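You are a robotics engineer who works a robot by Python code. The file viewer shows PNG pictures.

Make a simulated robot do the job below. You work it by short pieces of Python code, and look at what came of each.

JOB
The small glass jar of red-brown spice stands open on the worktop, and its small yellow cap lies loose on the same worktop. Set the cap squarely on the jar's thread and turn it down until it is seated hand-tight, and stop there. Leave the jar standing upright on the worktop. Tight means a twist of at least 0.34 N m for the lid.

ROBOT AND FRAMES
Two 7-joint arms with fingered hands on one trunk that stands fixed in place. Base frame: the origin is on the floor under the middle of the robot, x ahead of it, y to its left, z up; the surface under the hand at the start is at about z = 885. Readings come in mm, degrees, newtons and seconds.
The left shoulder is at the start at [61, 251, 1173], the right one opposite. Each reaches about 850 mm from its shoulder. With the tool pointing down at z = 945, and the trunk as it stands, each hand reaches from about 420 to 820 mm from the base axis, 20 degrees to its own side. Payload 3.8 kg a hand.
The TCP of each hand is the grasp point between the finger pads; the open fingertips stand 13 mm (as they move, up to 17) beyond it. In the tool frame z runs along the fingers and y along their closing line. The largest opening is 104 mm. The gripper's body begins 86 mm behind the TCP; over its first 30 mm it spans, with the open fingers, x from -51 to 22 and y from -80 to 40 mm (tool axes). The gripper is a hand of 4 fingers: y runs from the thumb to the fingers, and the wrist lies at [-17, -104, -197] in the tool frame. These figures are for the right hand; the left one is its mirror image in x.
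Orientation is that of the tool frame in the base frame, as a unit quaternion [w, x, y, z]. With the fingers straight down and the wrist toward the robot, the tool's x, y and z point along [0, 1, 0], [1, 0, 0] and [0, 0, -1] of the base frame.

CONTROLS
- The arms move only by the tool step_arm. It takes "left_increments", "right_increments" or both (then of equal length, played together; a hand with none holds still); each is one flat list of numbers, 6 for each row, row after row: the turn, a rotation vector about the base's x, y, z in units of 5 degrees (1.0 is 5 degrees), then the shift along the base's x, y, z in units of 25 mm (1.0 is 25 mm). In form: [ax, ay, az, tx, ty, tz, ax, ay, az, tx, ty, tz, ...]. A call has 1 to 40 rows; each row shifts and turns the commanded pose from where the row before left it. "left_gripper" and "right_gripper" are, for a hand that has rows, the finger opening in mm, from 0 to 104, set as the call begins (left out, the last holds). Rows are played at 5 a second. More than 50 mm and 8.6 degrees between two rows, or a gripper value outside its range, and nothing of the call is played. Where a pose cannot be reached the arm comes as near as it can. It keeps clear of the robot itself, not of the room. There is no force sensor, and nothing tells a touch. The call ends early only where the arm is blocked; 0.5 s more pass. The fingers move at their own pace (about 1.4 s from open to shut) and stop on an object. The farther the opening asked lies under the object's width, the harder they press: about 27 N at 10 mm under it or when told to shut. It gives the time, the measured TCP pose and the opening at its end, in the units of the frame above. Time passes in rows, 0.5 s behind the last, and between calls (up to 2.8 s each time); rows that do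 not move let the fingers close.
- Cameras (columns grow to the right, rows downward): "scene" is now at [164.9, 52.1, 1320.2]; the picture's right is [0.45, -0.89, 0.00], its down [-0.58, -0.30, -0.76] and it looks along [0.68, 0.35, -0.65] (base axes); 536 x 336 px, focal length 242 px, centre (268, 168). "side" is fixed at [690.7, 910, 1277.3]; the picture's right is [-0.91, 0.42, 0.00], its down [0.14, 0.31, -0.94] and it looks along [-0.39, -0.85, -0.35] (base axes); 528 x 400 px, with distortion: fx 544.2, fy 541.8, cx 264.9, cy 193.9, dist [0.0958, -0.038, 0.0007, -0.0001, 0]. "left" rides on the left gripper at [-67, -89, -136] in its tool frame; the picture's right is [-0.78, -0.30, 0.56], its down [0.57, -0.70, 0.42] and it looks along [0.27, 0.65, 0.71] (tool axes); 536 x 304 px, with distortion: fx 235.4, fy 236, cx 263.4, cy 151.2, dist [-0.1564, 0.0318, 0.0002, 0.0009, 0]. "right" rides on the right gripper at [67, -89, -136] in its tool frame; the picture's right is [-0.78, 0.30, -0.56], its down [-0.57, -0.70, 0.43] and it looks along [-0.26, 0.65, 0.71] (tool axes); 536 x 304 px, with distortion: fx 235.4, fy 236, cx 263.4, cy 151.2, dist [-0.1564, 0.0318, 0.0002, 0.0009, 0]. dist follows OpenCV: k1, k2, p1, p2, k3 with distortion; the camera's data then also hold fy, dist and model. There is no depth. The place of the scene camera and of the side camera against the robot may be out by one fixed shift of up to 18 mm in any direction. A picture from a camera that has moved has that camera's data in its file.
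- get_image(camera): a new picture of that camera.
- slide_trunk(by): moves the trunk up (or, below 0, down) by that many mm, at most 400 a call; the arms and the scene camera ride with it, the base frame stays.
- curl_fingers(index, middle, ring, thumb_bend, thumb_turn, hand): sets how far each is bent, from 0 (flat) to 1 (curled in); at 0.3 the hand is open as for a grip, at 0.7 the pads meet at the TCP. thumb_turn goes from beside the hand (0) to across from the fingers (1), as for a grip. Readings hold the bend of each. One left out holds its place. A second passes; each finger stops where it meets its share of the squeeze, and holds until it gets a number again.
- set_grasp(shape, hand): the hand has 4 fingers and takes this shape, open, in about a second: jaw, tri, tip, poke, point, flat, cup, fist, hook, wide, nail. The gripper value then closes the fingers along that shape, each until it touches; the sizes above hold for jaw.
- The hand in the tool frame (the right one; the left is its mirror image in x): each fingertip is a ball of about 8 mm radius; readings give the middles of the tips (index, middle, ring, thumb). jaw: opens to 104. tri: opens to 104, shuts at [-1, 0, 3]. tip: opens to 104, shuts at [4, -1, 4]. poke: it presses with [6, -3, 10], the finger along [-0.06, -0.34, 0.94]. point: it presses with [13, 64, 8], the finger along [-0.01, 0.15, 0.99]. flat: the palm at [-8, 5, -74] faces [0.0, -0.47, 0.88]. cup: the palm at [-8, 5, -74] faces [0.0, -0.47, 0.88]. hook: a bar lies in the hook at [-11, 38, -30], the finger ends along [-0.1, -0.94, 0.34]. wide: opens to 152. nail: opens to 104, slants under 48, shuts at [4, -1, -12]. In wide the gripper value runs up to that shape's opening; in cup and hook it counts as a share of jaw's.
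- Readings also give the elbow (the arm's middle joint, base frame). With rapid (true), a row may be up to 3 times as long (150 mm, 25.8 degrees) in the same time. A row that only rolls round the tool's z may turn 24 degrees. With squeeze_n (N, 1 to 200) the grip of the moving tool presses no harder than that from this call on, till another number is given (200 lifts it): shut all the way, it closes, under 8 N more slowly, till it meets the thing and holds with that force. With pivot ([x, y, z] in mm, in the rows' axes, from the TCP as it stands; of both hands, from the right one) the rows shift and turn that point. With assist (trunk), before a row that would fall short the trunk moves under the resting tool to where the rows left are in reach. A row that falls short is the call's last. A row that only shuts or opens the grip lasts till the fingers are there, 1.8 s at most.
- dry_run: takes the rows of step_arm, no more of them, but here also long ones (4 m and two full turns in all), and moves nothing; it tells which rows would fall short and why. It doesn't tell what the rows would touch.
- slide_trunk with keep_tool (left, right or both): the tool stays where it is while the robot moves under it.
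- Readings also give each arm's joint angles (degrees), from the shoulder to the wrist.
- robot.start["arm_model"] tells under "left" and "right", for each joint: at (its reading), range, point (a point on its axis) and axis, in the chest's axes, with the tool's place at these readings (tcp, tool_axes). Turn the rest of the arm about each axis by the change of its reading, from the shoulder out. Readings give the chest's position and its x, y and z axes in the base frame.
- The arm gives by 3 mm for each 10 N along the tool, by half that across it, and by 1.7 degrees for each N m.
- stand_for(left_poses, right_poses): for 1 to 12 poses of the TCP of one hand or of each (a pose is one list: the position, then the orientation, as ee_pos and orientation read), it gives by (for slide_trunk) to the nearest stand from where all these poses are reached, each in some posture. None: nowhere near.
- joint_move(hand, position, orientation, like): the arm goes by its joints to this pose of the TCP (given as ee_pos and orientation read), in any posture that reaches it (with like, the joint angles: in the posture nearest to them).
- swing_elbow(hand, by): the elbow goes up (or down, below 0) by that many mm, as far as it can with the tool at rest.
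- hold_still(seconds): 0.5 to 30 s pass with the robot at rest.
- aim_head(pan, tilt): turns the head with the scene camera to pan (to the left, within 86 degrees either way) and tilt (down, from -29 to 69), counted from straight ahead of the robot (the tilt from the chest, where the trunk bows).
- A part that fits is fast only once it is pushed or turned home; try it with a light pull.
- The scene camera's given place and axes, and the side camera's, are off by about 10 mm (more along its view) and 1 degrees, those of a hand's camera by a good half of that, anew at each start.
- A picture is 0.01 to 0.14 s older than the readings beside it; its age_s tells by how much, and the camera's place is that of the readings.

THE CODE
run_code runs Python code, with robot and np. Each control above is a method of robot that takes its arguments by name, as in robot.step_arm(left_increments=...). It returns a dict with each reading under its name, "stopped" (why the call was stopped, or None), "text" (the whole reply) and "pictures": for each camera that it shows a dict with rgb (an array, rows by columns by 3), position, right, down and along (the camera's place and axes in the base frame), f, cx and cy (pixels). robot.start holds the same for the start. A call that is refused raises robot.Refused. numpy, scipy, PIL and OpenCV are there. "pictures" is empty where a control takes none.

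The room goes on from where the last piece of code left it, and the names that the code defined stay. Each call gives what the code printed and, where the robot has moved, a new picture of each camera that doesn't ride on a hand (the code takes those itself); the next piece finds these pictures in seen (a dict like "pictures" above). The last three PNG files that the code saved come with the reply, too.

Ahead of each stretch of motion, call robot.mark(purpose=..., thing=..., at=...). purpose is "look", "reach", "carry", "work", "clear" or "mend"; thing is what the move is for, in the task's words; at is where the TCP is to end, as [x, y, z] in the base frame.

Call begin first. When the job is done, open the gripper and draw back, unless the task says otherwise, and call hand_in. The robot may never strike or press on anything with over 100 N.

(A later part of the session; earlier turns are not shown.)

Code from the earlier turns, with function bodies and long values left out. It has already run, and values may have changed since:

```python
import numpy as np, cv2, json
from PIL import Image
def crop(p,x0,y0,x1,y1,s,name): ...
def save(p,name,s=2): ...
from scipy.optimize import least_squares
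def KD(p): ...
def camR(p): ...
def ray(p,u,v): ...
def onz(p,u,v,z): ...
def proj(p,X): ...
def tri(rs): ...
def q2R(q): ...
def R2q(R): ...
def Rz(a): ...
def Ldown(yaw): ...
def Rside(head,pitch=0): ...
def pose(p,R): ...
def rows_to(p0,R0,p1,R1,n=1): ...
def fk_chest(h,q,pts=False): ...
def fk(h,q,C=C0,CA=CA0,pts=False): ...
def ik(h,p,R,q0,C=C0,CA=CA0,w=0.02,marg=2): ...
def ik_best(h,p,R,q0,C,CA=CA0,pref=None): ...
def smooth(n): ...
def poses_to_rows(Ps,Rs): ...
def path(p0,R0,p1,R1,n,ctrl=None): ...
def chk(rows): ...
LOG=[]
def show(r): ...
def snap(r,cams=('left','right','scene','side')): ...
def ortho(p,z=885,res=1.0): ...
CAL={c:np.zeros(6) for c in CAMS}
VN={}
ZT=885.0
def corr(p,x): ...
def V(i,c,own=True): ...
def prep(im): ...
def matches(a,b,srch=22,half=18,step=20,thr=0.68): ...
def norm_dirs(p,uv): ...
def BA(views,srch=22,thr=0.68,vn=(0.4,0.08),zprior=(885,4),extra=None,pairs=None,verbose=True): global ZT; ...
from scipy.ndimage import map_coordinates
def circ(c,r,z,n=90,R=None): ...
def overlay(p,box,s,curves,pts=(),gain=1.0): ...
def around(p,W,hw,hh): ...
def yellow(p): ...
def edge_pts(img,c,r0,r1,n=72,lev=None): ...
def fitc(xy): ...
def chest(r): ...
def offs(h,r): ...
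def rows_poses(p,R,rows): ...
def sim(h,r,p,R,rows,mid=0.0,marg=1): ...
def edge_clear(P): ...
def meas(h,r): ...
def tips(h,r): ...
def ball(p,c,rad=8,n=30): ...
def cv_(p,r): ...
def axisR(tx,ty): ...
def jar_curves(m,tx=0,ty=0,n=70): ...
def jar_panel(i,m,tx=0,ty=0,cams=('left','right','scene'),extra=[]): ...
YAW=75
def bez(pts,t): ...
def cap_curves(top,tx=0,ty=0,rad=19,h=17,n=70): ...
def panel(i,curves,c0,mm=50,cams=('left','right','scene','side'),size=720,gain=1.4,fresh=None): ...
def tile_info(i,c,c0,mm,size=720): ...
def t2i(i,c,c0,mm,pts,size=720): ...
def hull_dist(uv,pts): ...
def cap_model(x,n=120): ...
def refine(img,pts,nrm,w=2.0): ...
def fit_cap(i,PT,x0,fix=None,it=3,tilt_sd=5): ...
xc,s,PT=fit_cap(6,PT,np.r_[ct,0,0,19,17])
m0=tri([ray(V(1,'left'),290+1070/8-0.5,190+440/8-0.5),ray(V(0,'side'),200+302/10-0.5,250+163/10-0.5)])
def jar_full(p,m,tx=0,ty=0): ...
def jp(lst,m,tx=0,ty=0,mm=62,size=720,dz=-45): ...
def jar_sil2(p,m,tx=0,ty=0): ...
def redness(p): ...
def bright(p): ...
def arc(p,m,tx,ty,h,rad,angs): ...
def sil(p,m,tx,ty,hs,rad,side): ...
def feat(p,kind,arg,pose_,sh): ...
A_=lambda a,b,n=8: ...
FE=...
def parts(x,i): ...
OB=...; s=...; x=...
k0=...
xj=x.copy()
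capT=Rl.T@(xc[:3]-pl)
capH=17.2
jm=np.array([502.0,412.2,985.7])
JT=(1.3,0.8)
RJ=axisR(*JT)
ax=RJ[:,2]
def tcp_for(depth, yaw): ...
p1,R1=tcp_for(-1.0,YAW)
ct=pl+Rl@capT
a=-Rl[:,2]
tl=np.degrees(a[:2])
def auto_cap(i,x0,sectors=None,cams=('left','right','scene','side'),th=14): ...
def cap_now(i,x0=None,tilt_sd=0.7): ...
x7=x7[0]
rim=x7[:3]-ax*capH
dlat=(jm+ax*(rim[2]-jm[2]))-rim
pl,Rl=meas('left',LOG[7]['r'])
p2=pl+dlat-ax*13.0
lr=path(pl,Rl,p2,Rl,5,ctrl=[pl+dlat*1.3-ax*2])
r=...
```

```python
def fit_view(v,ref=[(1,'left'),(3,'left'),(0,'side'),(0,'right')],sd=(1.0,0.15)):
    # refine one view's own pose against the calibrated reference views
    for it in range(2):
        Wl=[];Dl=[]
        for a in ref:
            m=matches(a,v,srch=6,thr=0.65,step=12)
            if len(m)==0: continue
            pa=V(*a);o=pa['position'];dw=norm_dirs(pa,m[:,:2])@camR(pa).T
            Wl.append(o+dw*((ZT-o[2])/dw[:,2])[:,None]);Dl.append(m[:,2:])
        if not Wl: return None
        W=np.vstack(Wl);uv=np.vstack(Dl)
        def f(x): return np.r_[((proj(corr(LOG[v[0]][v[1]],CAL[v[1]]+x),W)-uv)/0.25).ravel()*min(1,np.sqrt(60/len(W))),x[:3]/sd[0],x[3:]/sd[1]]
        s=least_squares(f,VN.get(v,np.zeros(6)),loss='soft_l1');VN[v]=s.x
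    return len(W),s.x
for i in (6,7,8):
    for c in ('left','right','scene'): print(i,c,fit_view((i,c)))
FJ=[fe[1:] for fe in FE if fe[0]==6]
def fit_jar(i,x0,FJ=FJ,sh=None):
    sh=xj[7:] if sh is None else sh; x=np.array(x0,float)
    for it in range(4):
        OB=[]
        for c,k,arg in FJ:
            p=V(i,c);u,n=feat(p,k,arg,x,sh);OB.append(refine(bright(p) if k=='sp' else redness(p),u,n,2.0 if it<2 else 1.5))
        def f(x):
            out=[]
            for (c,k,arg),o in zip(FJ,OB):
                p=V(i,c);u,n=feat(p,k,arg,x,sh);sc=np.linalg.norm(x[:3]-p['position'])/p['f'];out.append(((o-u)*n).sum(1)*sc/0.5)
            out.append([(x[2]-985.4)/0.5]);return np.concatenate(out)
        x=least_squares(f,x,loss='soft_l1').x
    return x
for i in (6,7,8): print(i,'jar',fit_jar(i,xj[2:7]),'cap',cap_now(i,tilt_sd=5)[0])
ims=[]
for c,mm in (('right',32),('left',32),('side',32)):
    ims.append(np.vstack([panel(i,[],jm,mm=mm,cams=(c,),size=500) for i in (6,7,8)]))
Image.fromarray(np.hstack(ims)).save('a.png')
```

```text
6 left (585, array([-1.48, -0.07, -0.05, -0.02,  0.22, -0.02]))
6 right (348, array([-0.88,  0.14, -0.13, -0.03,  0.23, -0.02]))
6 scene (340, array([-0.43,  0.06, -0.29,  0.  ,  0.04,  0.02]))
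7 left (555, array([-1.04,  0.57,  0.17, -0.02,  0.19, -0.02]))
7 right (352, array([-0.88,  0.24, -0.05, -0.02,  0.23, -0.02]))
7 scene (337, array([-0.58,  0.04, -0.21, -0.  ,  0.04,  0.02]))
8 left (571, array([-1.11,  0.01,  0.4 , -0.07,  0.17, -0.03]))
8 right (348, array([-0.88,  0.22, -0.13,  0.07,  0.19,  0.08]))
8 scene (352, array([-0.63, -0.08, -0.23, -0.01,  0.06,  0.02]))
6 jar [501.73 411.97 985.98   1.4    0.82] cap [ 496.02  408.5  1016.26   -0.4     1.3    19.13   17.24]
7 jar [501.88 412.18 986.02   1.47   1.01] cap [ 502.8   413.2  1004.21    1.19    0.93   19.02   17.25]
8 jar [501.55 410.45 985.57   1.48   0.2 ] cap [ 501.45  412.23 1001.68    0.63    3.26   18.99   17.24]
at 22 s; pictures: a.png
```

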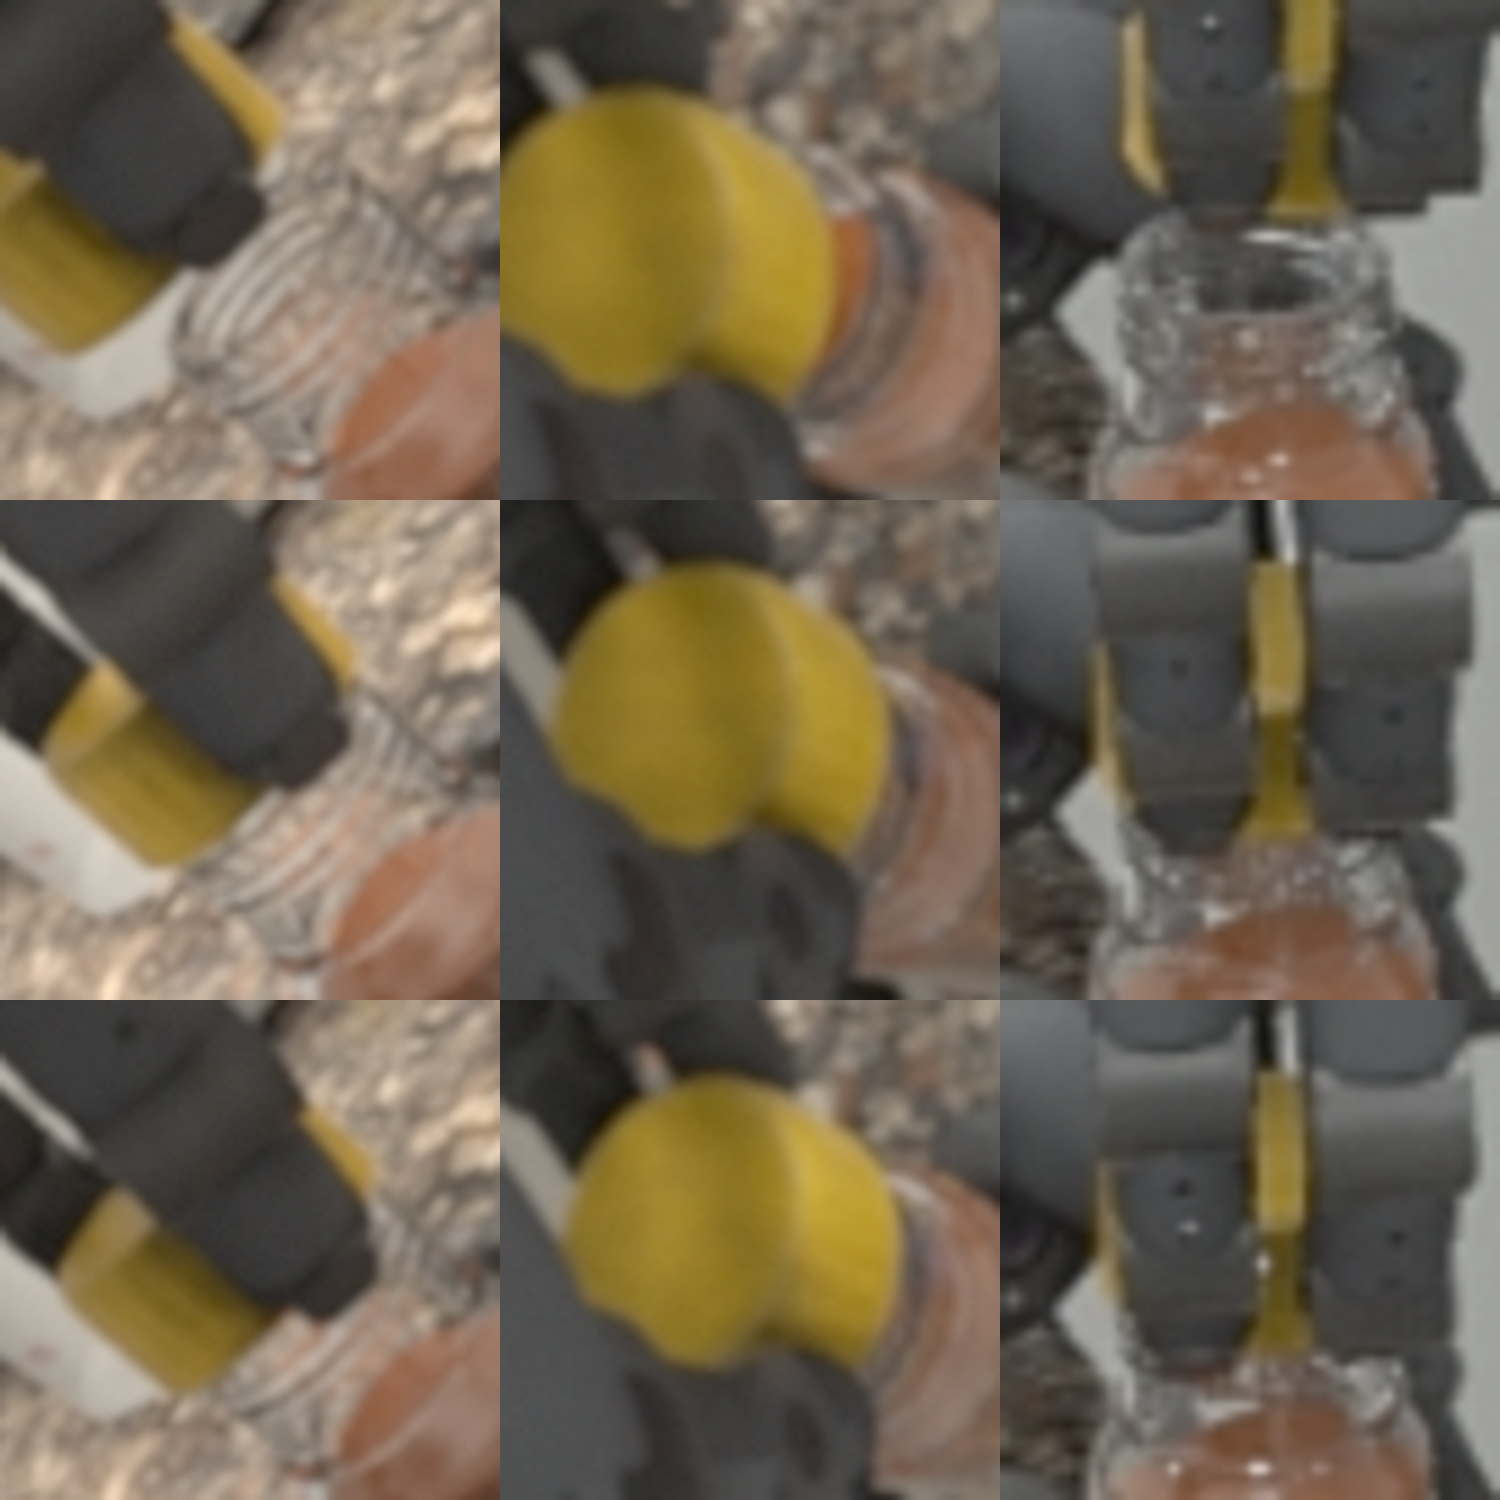

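```python
def rowsT(ts,rot=None): 
    out=[]
    for k,t in enumerate(ts): out+=(list(np.array(rot[k])/5) if rot is not None else [0,0,0])+list(np.array(t)/25)
    return [float(a) for a in out]
robot.mark(purpose='mend',thing='yellow cap',at=[502,410,990])
lr=rowsT([(0,0,4),(0.1,-0.5,3.8),(0.1,-1.1,0),(0,-1.0,0),(0,0,-1.5),(0,0.3,-2.0),(0,0.4,-2.0)])
r=robot.step_arm(left_increments=lr); show(r); d=snap(r); i=len(LOG)-1
for c in ('left','right','scene'): fit_view((i,c))
aimL=p2+np.array(lr).reshape(-1,6)[:,3:].sum(0)*25; print('aim',aimL)
xc9=cap_now(i,tilt_sd=5)[0]; xj9=fit_jar(i,[501.6,411,985.7,1.4,0.5]); print('cap',xc9,'jar',xj9)
Image.fromarray(panel(-1,cap_curves(xc9[:3],*xc9[3:7])+jar_curves(xj9[:3],*xj9[3:5])[1:2],jm,mm=45)).save('a.png')
```

```text
t 24.0
stopped None
left_ee_pos [502.5, 410.1, 995.4]
left_orientation [-0.007, 0.13, 0.991, -0.008]
left_opening 26.7
left_bend [0.59, 0.59, 1.0, 0.6, 1.0]
left_fingertips [[-8.9, 22.2, 4.6], [11.3, 21.1, 3.9], [29.8, -4.4, -64.1], [-0.1, -24.4, 3.0]]
left_joint angles [5.9, 132.3, 32.8, 111.1, 100.1, -101.7, 109.3]
left_elbow [205.5, 475.7, 1188.9]
right_ee_pos [504.4, 408.0, 938.9]
right_orientation [-0.497, 0.478, 0.612, 0.387]
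right_opening 29.7
right_bend [0.59, 0.59, 0.59, 0.6, 1.0]
right_fingertips [[9.3, 21.5, 4.6], [-11.3, 22.5, 4.1], [-31.2, 21.9, 0.4], [0.1, -28.5, 3.3]]
right_joint angles [104.9, -21.3, -87.3, 70.4, -158.1, 27.8, -31.9]
right_elbow [425.1, -106.5, 955.0]
chest position [120.4, -0.4, 974.6]
chest axes [[0.9497, -0.0003, -0.313], [0.0, 1.0, -0.0011], [0.313, 0.001, 0.9497]]
aim [502.58 409.48 989.  ]
cap [ 501.56  410.89 1001.67    0.68    3.89   19.09   17.24] jar [501.48 409.16 985.86   1.3   -0.76]
at 24 s; pictures: scene, side, a.png
```

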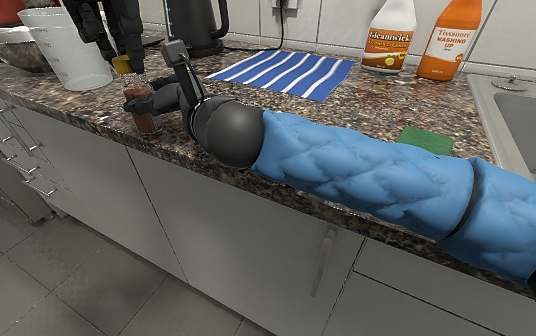

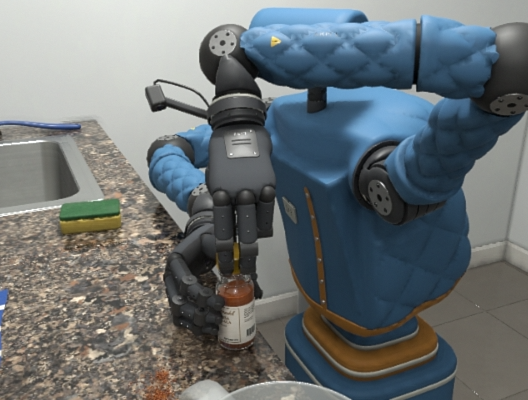

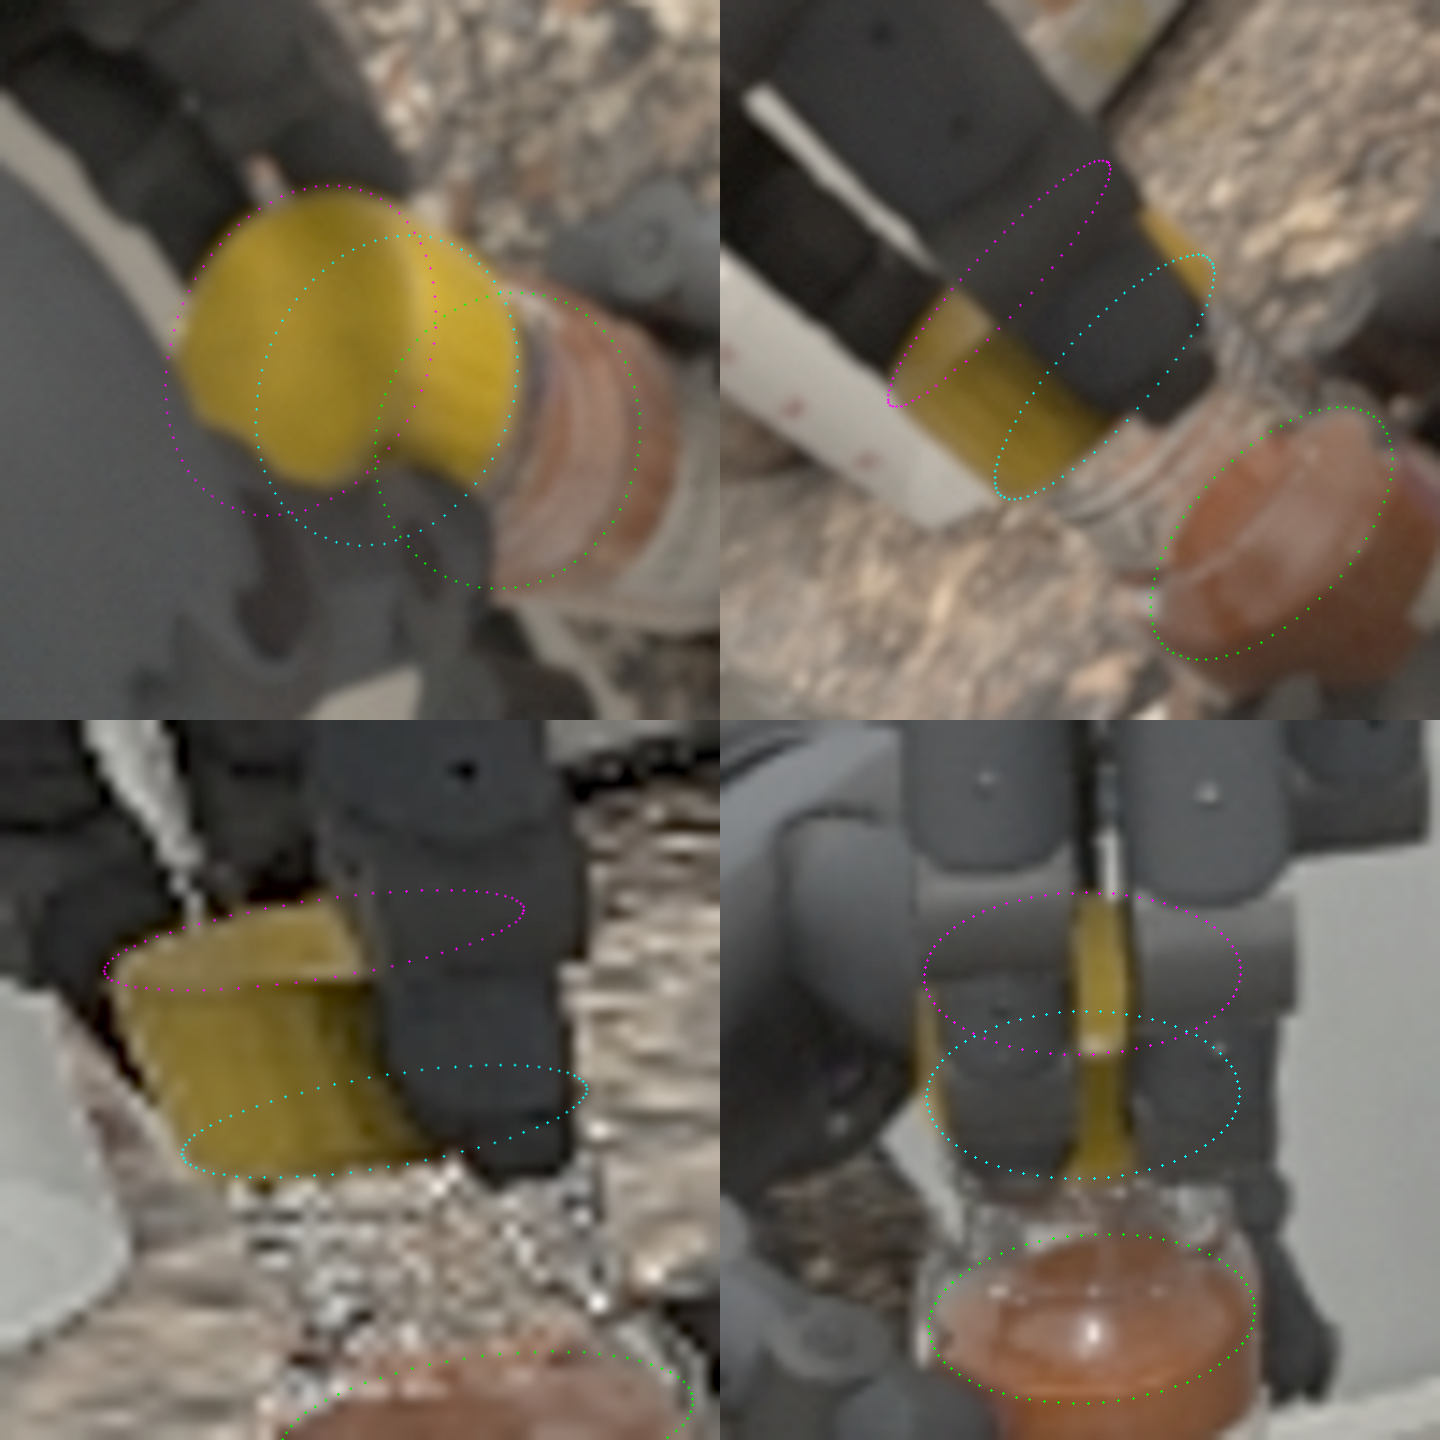

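```python
def state(i,xj0,tilt_sd=5,pic=True):
    i=i%len(LOG)
    for c in ('left','right','scene'): fit_view((i,c))
    r=LOG[i]['r'];pl,Rl=meas('left',r)
    x0=np.r_[pl+Rl@capT,np.degrees((Rl@capA)[:2]),19.13,17.25]
    c_=cap_now(i,x0,tilt_sd=tilt_sd)[0]; j_=fit_jar(i,xj0)
    rim=c_[:3]-axisR(*c_[3:5])[:,2]*capH
    print('cap',c_[:5],'jar',j_,'rim-mouth',rim-j_[:3],'rel tilt',c_[3:5]-j_[3:5],'cap in tool',Rl.T@(c_[:3]-pl))
    if pic: Image.fromarray(panel(i,cap_curves(c_[:3],*c_[3:7])+jar_curves(j_[:3],*j_[3:5])[:2],jm,mm=45)).save('a.png')
    return c_,j_
pl,Rl=meas('left',LOG[-1]['r']); capT=Rl.T@(xc9[:3]-pl); capA=Rl.T@axisR(*xc9[3:5])[:,2]; print(capT,capA)
lr=rowsT([(0,0,4.5),(0,0,4.0),(0,-0.7,0),(0,-0.8,0)])
r=robot.step_arm(left_increments=lr); show(r); d=snap(r)
aimL=aimL+np.array(lr).reshape(-1,6)[:,3:].sum(0)*25; print('aim',aimL)
c_,j_=state(-1,xj9)
```

```text
[ 1.19  0.41 -6.26] [ 0.02  0.05 -1.  ]
t 25.3
stopped None
left_ee_pos [502.8, 408.0, 997.5]
left_orientation [-0.01, 0.131, 0.991, -0.008]
left_opening 27.0
left_bend [0.59, 0.59, 1.0, 0.6, 1.0]
left_fingertips [[-8.9, 22.2, 4.6], [11.3, 21.1, 3.9], [29.8, -4.4, -64.1], [-0.1, -24.4, 3.0]]
left_joint angles [5.9, 132.9, 33.0, 110.7, 100.7, -102.0, 109.1]
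left_elbow [207.6, 474.2, 1192.1]
right_ee_pos [503.7, 410.2, 938.6]
right_orientation [-0.497, 0.478, 0.613, 0.386]
right_opening 29.7
right_bend [0.59, 0.59, 0.6, 0.6, 1.0]
right_fingertips [[9.3, 21.5, 4.6], [-11.3, 22.5, 4.1], [-31.2, 21.9, 0.4], [1.3, -29.1, 3.8]]
right_joint angles [104.9, -21.3, -87.2, 70.6, -158.1, 27.9, -31.9]
right_elbow [425.1, -106.5, 955.0]
chest position [120.9, 1.9, 974.2]
chest axes [[0.9493, -0.0006, -0.3143], [0.0, 1.0, -0.0019], [0.3143, 0.0018, 0.9493]]
aim [502.58 407.98 997.5 ]
cap [ 502.34  408.82 1002.44    0.64    0.93] jar [502.26 410.79 985.77   2.41  -0.37] rim-mouth [-0.1  -2.25 -0.52] rel tilt [-1.76  1.3 ] cap in tool [ 0.74  0.58 -4.94]
at 25 s; pictures: scene, side, a.png
```

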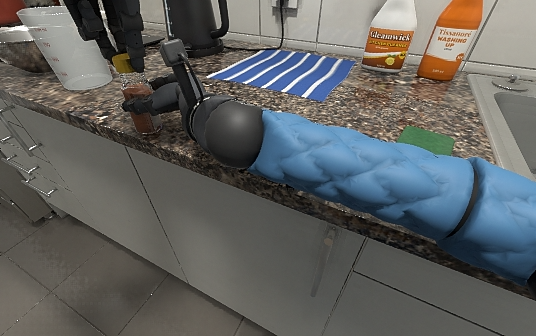

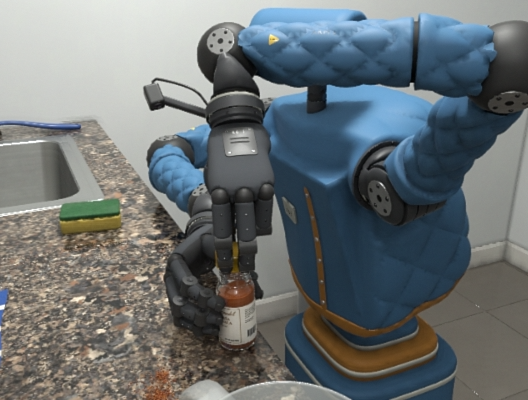

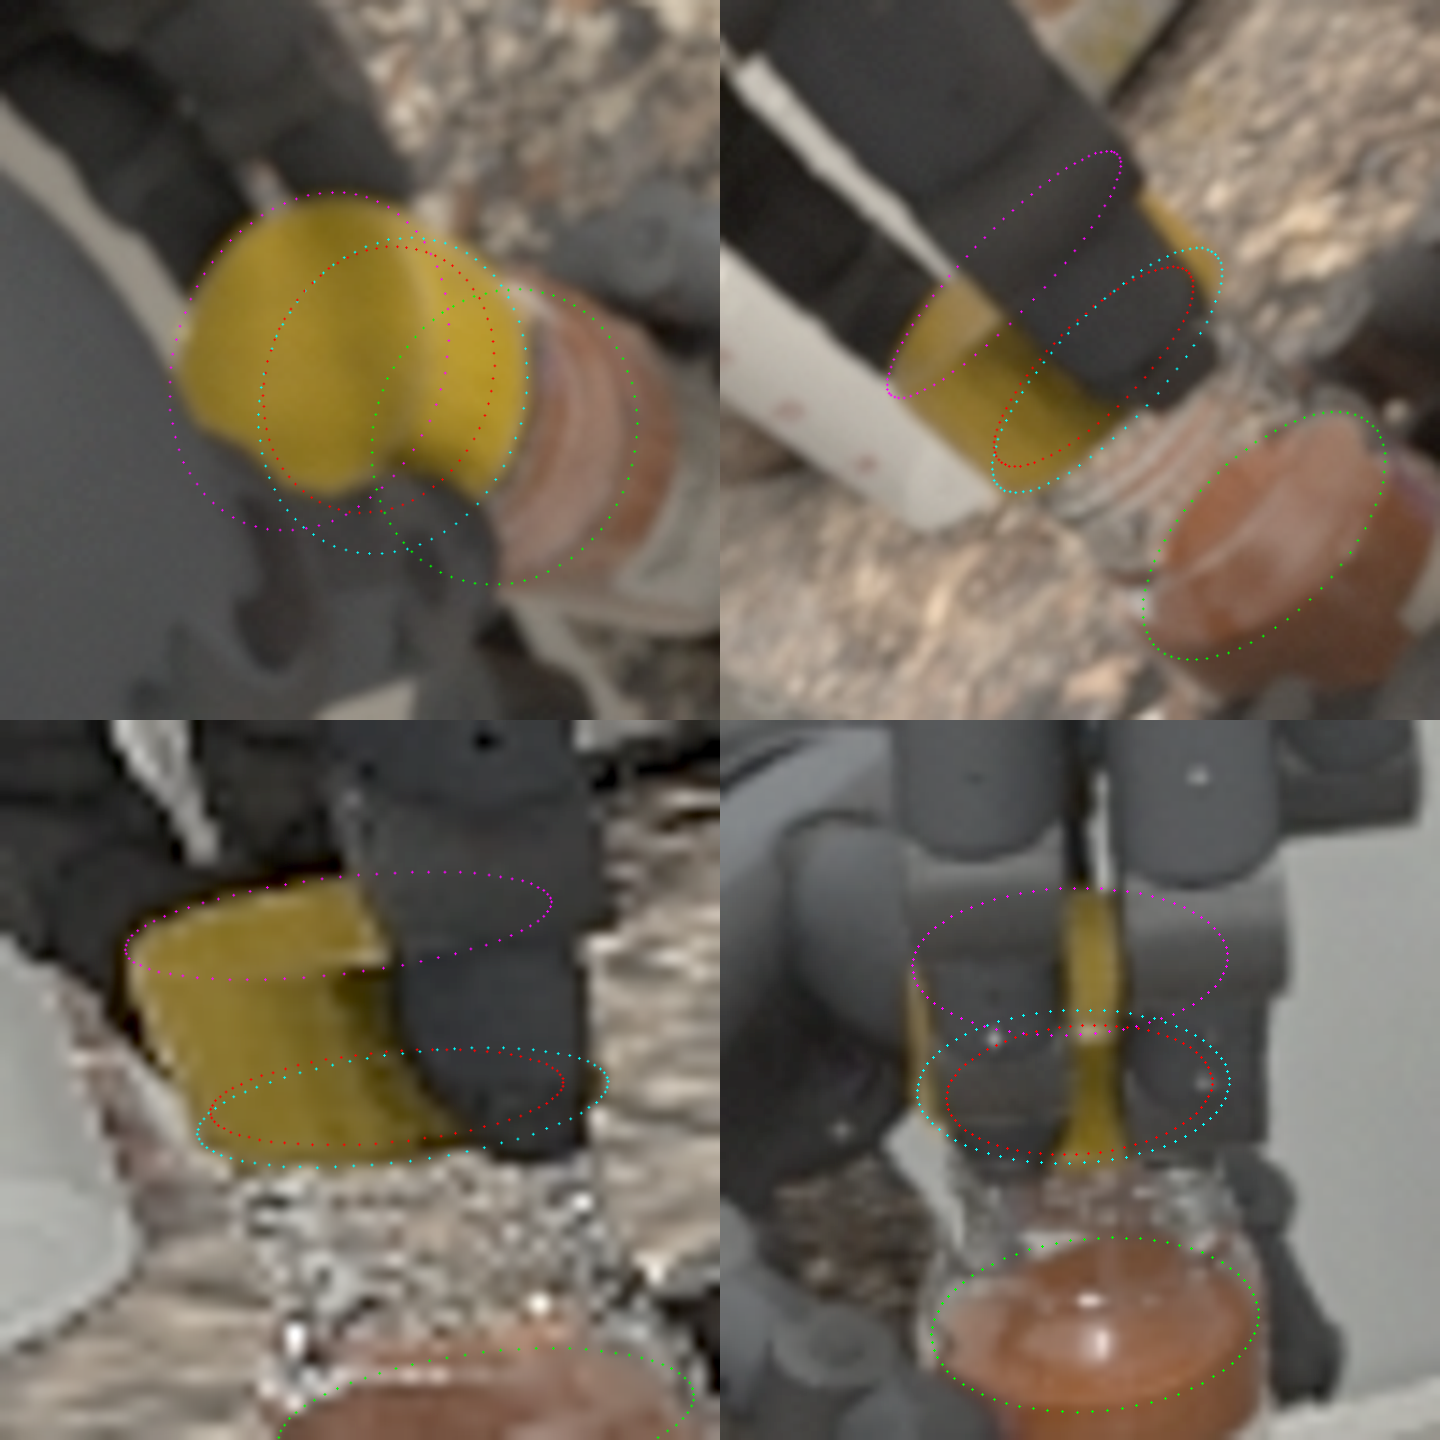

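```python
def unroll(p,m,rad,h0=3,h1=-26,res=0.1):
    an=np.radians(np.arange(0,360,0.25));hs=np.arange(h0,h1,-res)
    A,H=np.meshgrid(an,hs);W=np.stack([m[0]+rad*np.cos(A),m[1]+rad*np.sin(A),m[2]+H],-1).reshape(-1,3)
    uv=proj(p,W).astype(np.float32).reshape(A.shape+(2,))
    return cv2.remap(p['rgb'],uv[...,0],uv[...,1],cv2.INTER_CUBIC)
mf=np.array([xj[0],xj[1],985.2])
def topview(p,m,z,half=26,res=0.075):
    t=np.arange(-half,half,res);Xx,Yy=np.meshgrid(m[0]-t,m[1]-t,indexing='ij')
    uv=proj(p,np.stack([Xx,Yy,np.full_like(Xx,z)],-1).reshape(-1,3)).astype(np.float32).reshape(Xx.shape+(2,))
    im=np.ascontiguousarray(cv2.remap(p['rgb'],uv[...,0],uv[...,1],cv2.INTER_CUBIC));c=len(t)/2
    for rad,col in((13,(0,255,0)),(15,(0,255,255)),(17,(255,0,255))):
        for a in np.linspace(0,2*np.pi,60): cv2.circle(im,(int(c+rad/res*np.cos(a)),int(c+rad/res*np.sin(a))),1,col,-1)
    return im
Image.fromarray(np.hstack([topview(V(i,'left'),mf,985.2) for i in (1,3,4)])).save('a.png')
ims=[panel(0,[],mf-[0,0,8],mm=28,cams=('side',),size=660,gain=1),panel(4,[],mf-[0,0,8],mm=28,cams=('right',),size=660,gain=1.2),panel(6,[],jm-[0,0,8],mm=28,cams=('right',),size=660,gain=1.2)]
Image.fromarray(np.hstack(ims)).save('b.png')
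```

```text
at 25 s; pictures: b.png
```

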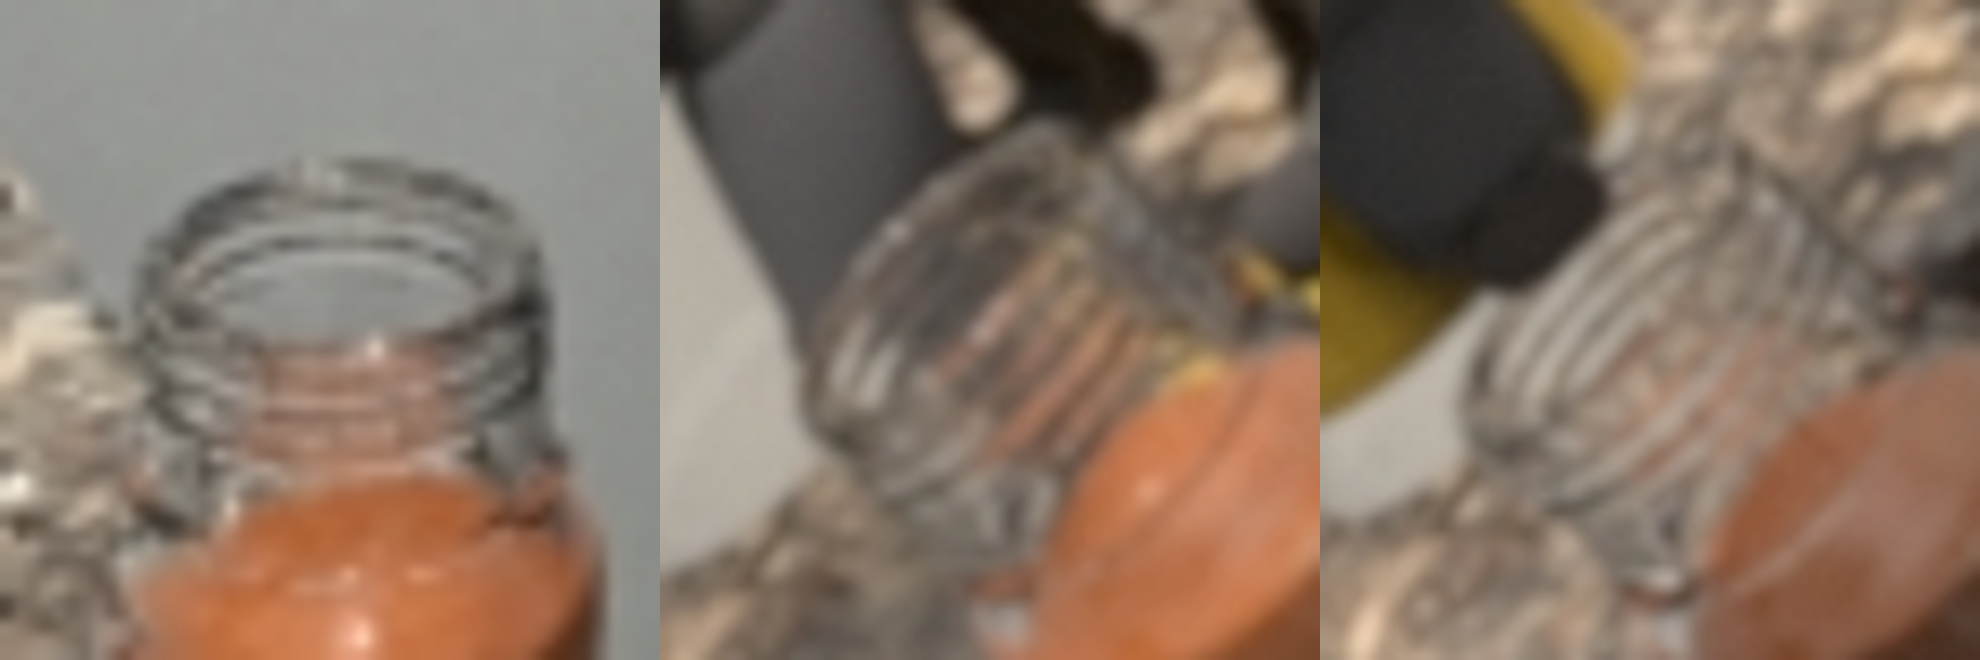

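View /workdir/runs/start0/a.png

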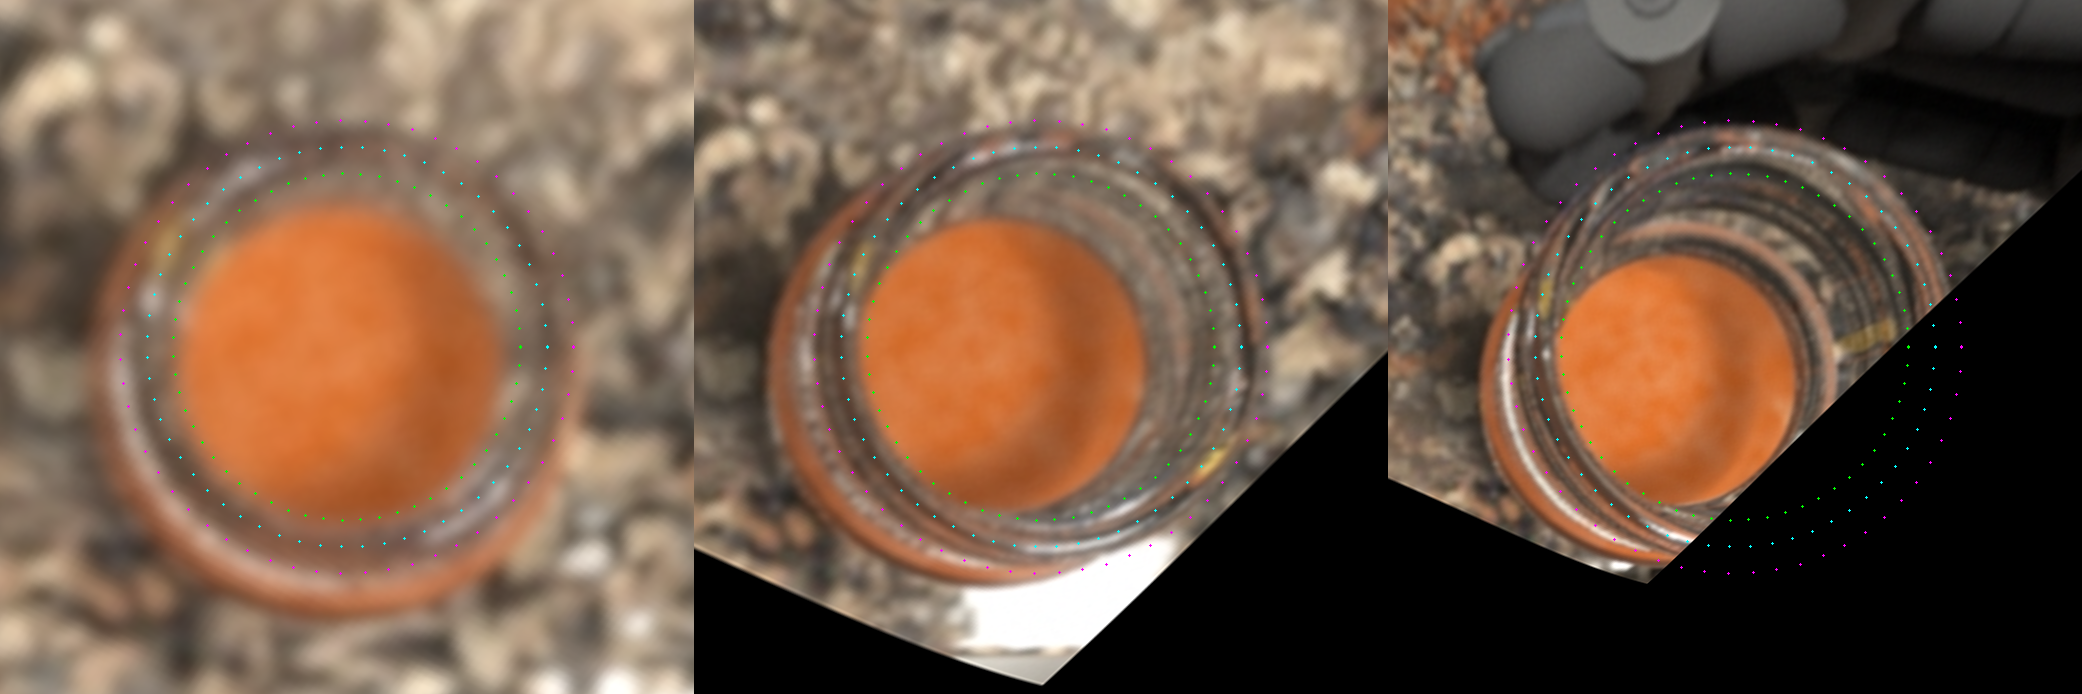

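```python
def axview(p,m,tx,ty,res=0.14,hw=32,h0=26,h1=-70):
    a=axisR(tx,ty)[:,2];v=p['position']-m;v=v-a*(v@a);v/=np.linalg.norm(v);w=np.cross(a,v)
    s=np.arange(-hw,hw,res);h=np.arange(h0,h1,-res);Sg,Hg=np.meshgrid(s,h)
    W=m+Sg[...,None]*w+Hg[...,None]*a
    uv=proj(p,W.reshape(-1,3)).astype(np.float32).reshape(Sg.shape+(2,))
    im=cv2.remap(p['rgb'],uv[...,0],uv[...,1],cv2.INTER_CUBIC);im=np.ascontiguousarray((255*(im/255.)**0.7).astype(np.uint8))
    for q,col in((0,(255,255,255)),(-16.5,(255,0,0)),(16.5,(255,0,0)),(-19.2,(0,255,255)),(19.2,(0,255,255)),(-21.6,(0,255,0)),(21.6,(0,255,0))):
        im[::6,int(round((q+hw)/res))]=col
    im[int(round(h0/res)),::6]=(255,0,0)
    return im,w
rows_=[]
for i,j in ((6,xj[2:7]),(len(LOG)-1,j_)):
    ims=[axview(V(i,c),np.array(j[:3]),j[3],j[4]) for c in ('left','right','scene','side')]; print([w for _,w in ims])
    rows_.append(np.hstack([a for a,_ in ims]))
Image.fromarray(np.vstack(rows_)).save('c.png')
```

```text
[array([ 0.94,  0.34, -0.03]), array([ 0.92, -0.39, -0.02]), array([ 0.82, -0.57, -0.01]), array([-0.93,  0.35,  0.02])]
[array([ 0.91,  0.41, -0.04]), array([ 0.91, -0.4 , -0.04]), array([ 0.82, -0.57, -0.04]), array([-0.94,  0.34,  0.04])]
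at 25 s; pictures: c.png
```

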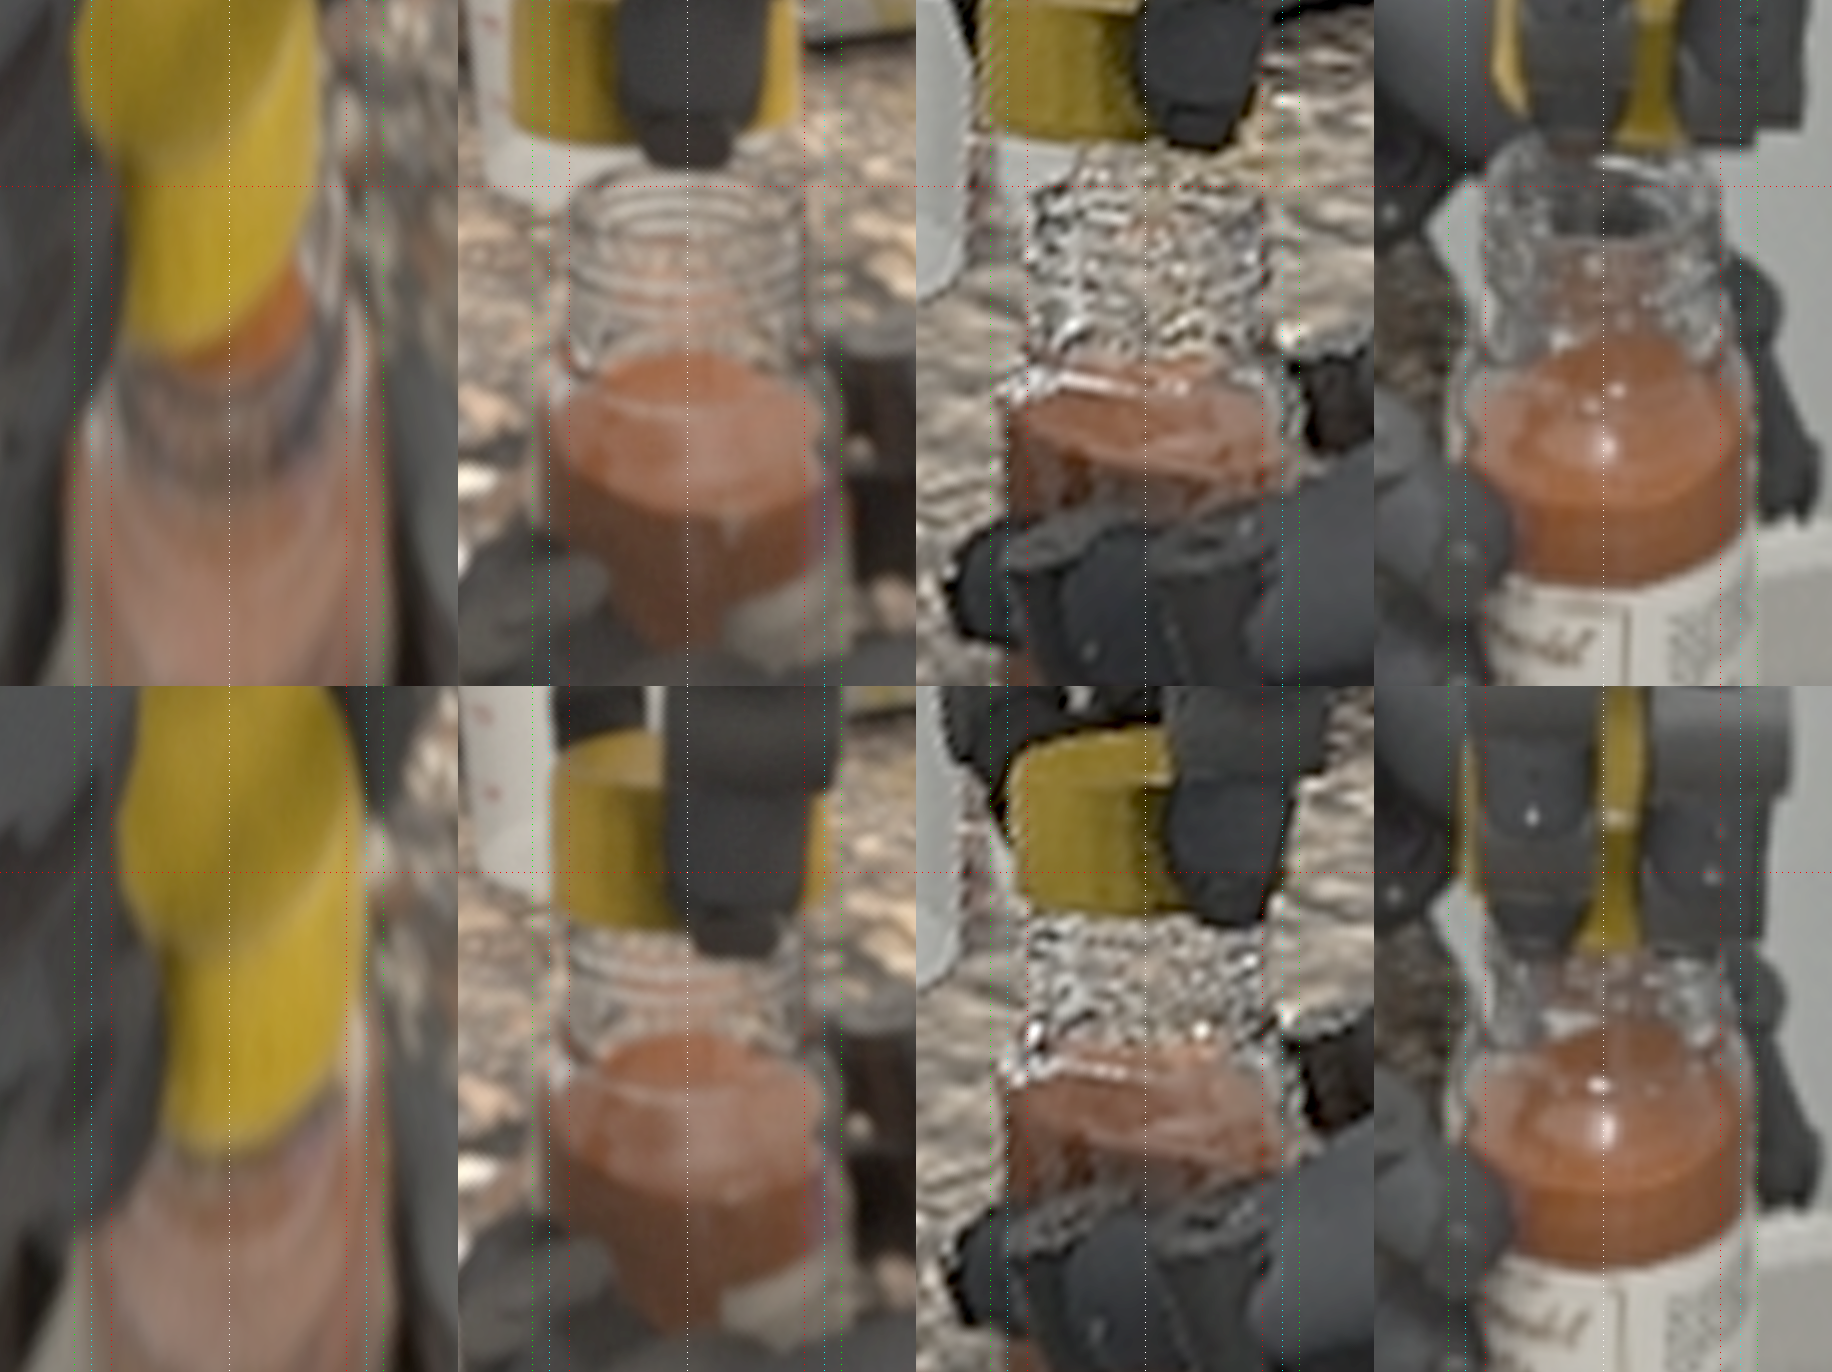

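```python
pl,Rl=meas('left',LOG[-1]['r']); capT=Rl.T@(c_[:3]-pl); capA=Rl.T@axisR(*c_[3:5])[:,2]
robot.mark(purpose='carry',thing='yellow cap',at=[502,409,987])
lr=rowsT([(0,0.7,-0.3),(0,0.1,-1.2),(0,0,-1.7),(0,0,-1.8)])
r=robot.step_arm(left_increments=lr); show(r); d=snap(r)
aimL=aimL+np.array(lr).reshape(-1,6)[:,3:].sum(0)*25; print('aim',aimL)
c_,j_=state(-1,j_)
def axpanel(i,j,cams=('left','right','scene','side')): return np.hstack([axview(V(i,c),np.array(j[:3]),j[3],j[4])[0] for c in cams])
Image.fromarray(axpanel(-1,j_)).save('c.png')
```

```text
t 26.4
stopped None
left_ee_pos [502.3, 408.2, 993.6]
left_orientation [-0.01, 0.131, 0.991, -0.008]
left_opening 26.0
left_bend [0.59, 0.59, 1.0, 0.6, 1.0]
left_fingertips [[-8.9, 22.2, 4.6], [11.3, 21.1, 3.9], [29.8, -4.4, -64.1], [-1.0, -23.8, 3.1]]
left_joint angles [5.8, 132.5, 32.7, 111.5, 100.4, -101.6, 109.7]
left_elbow [206.8, 476.2, 1186.7]
right_ee_pos [503.5, 410.4, 938.5]
right_orientation [-0.497, 0.478, 0.613, 0.386]
right_opening 29.7
right_bend [0.59, 0.59, 0.6, 0.6, 1.0]
right_fingertips [[9.3, 21.5, 4.6], [-11.3, 22.5, 4.1], [-31.2, 21.9, 0.4], [1.3, -29.1, 3.8]]
right_joint angles [104.9, -21.3, -87.2, 70.5, -158.1, 27.9, -31.9]
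right_elbow [425.1, -106.5, 955.0]
chest position [120.8, 1.9, 974.2]
chest axes [[0.9494, -0.0006, -0.3141], [0.0, 1.0, -0.002], [0.3141, 0.0019, 0.9494]]
aim [502.58 408.78 992.5 ]
cap [501.94 409.31 997.44   1.79   1.07] jar [501.95 411.64 986.06   2.13   0.1 ] rim-mouth [-0.54 -2.65 -5.8 ] rel tilt [-0.34  0.98] cap in tool [ 0.7   0.91 -3.85]
at 26 s; pictures: scene, side, a.png, c.png
```

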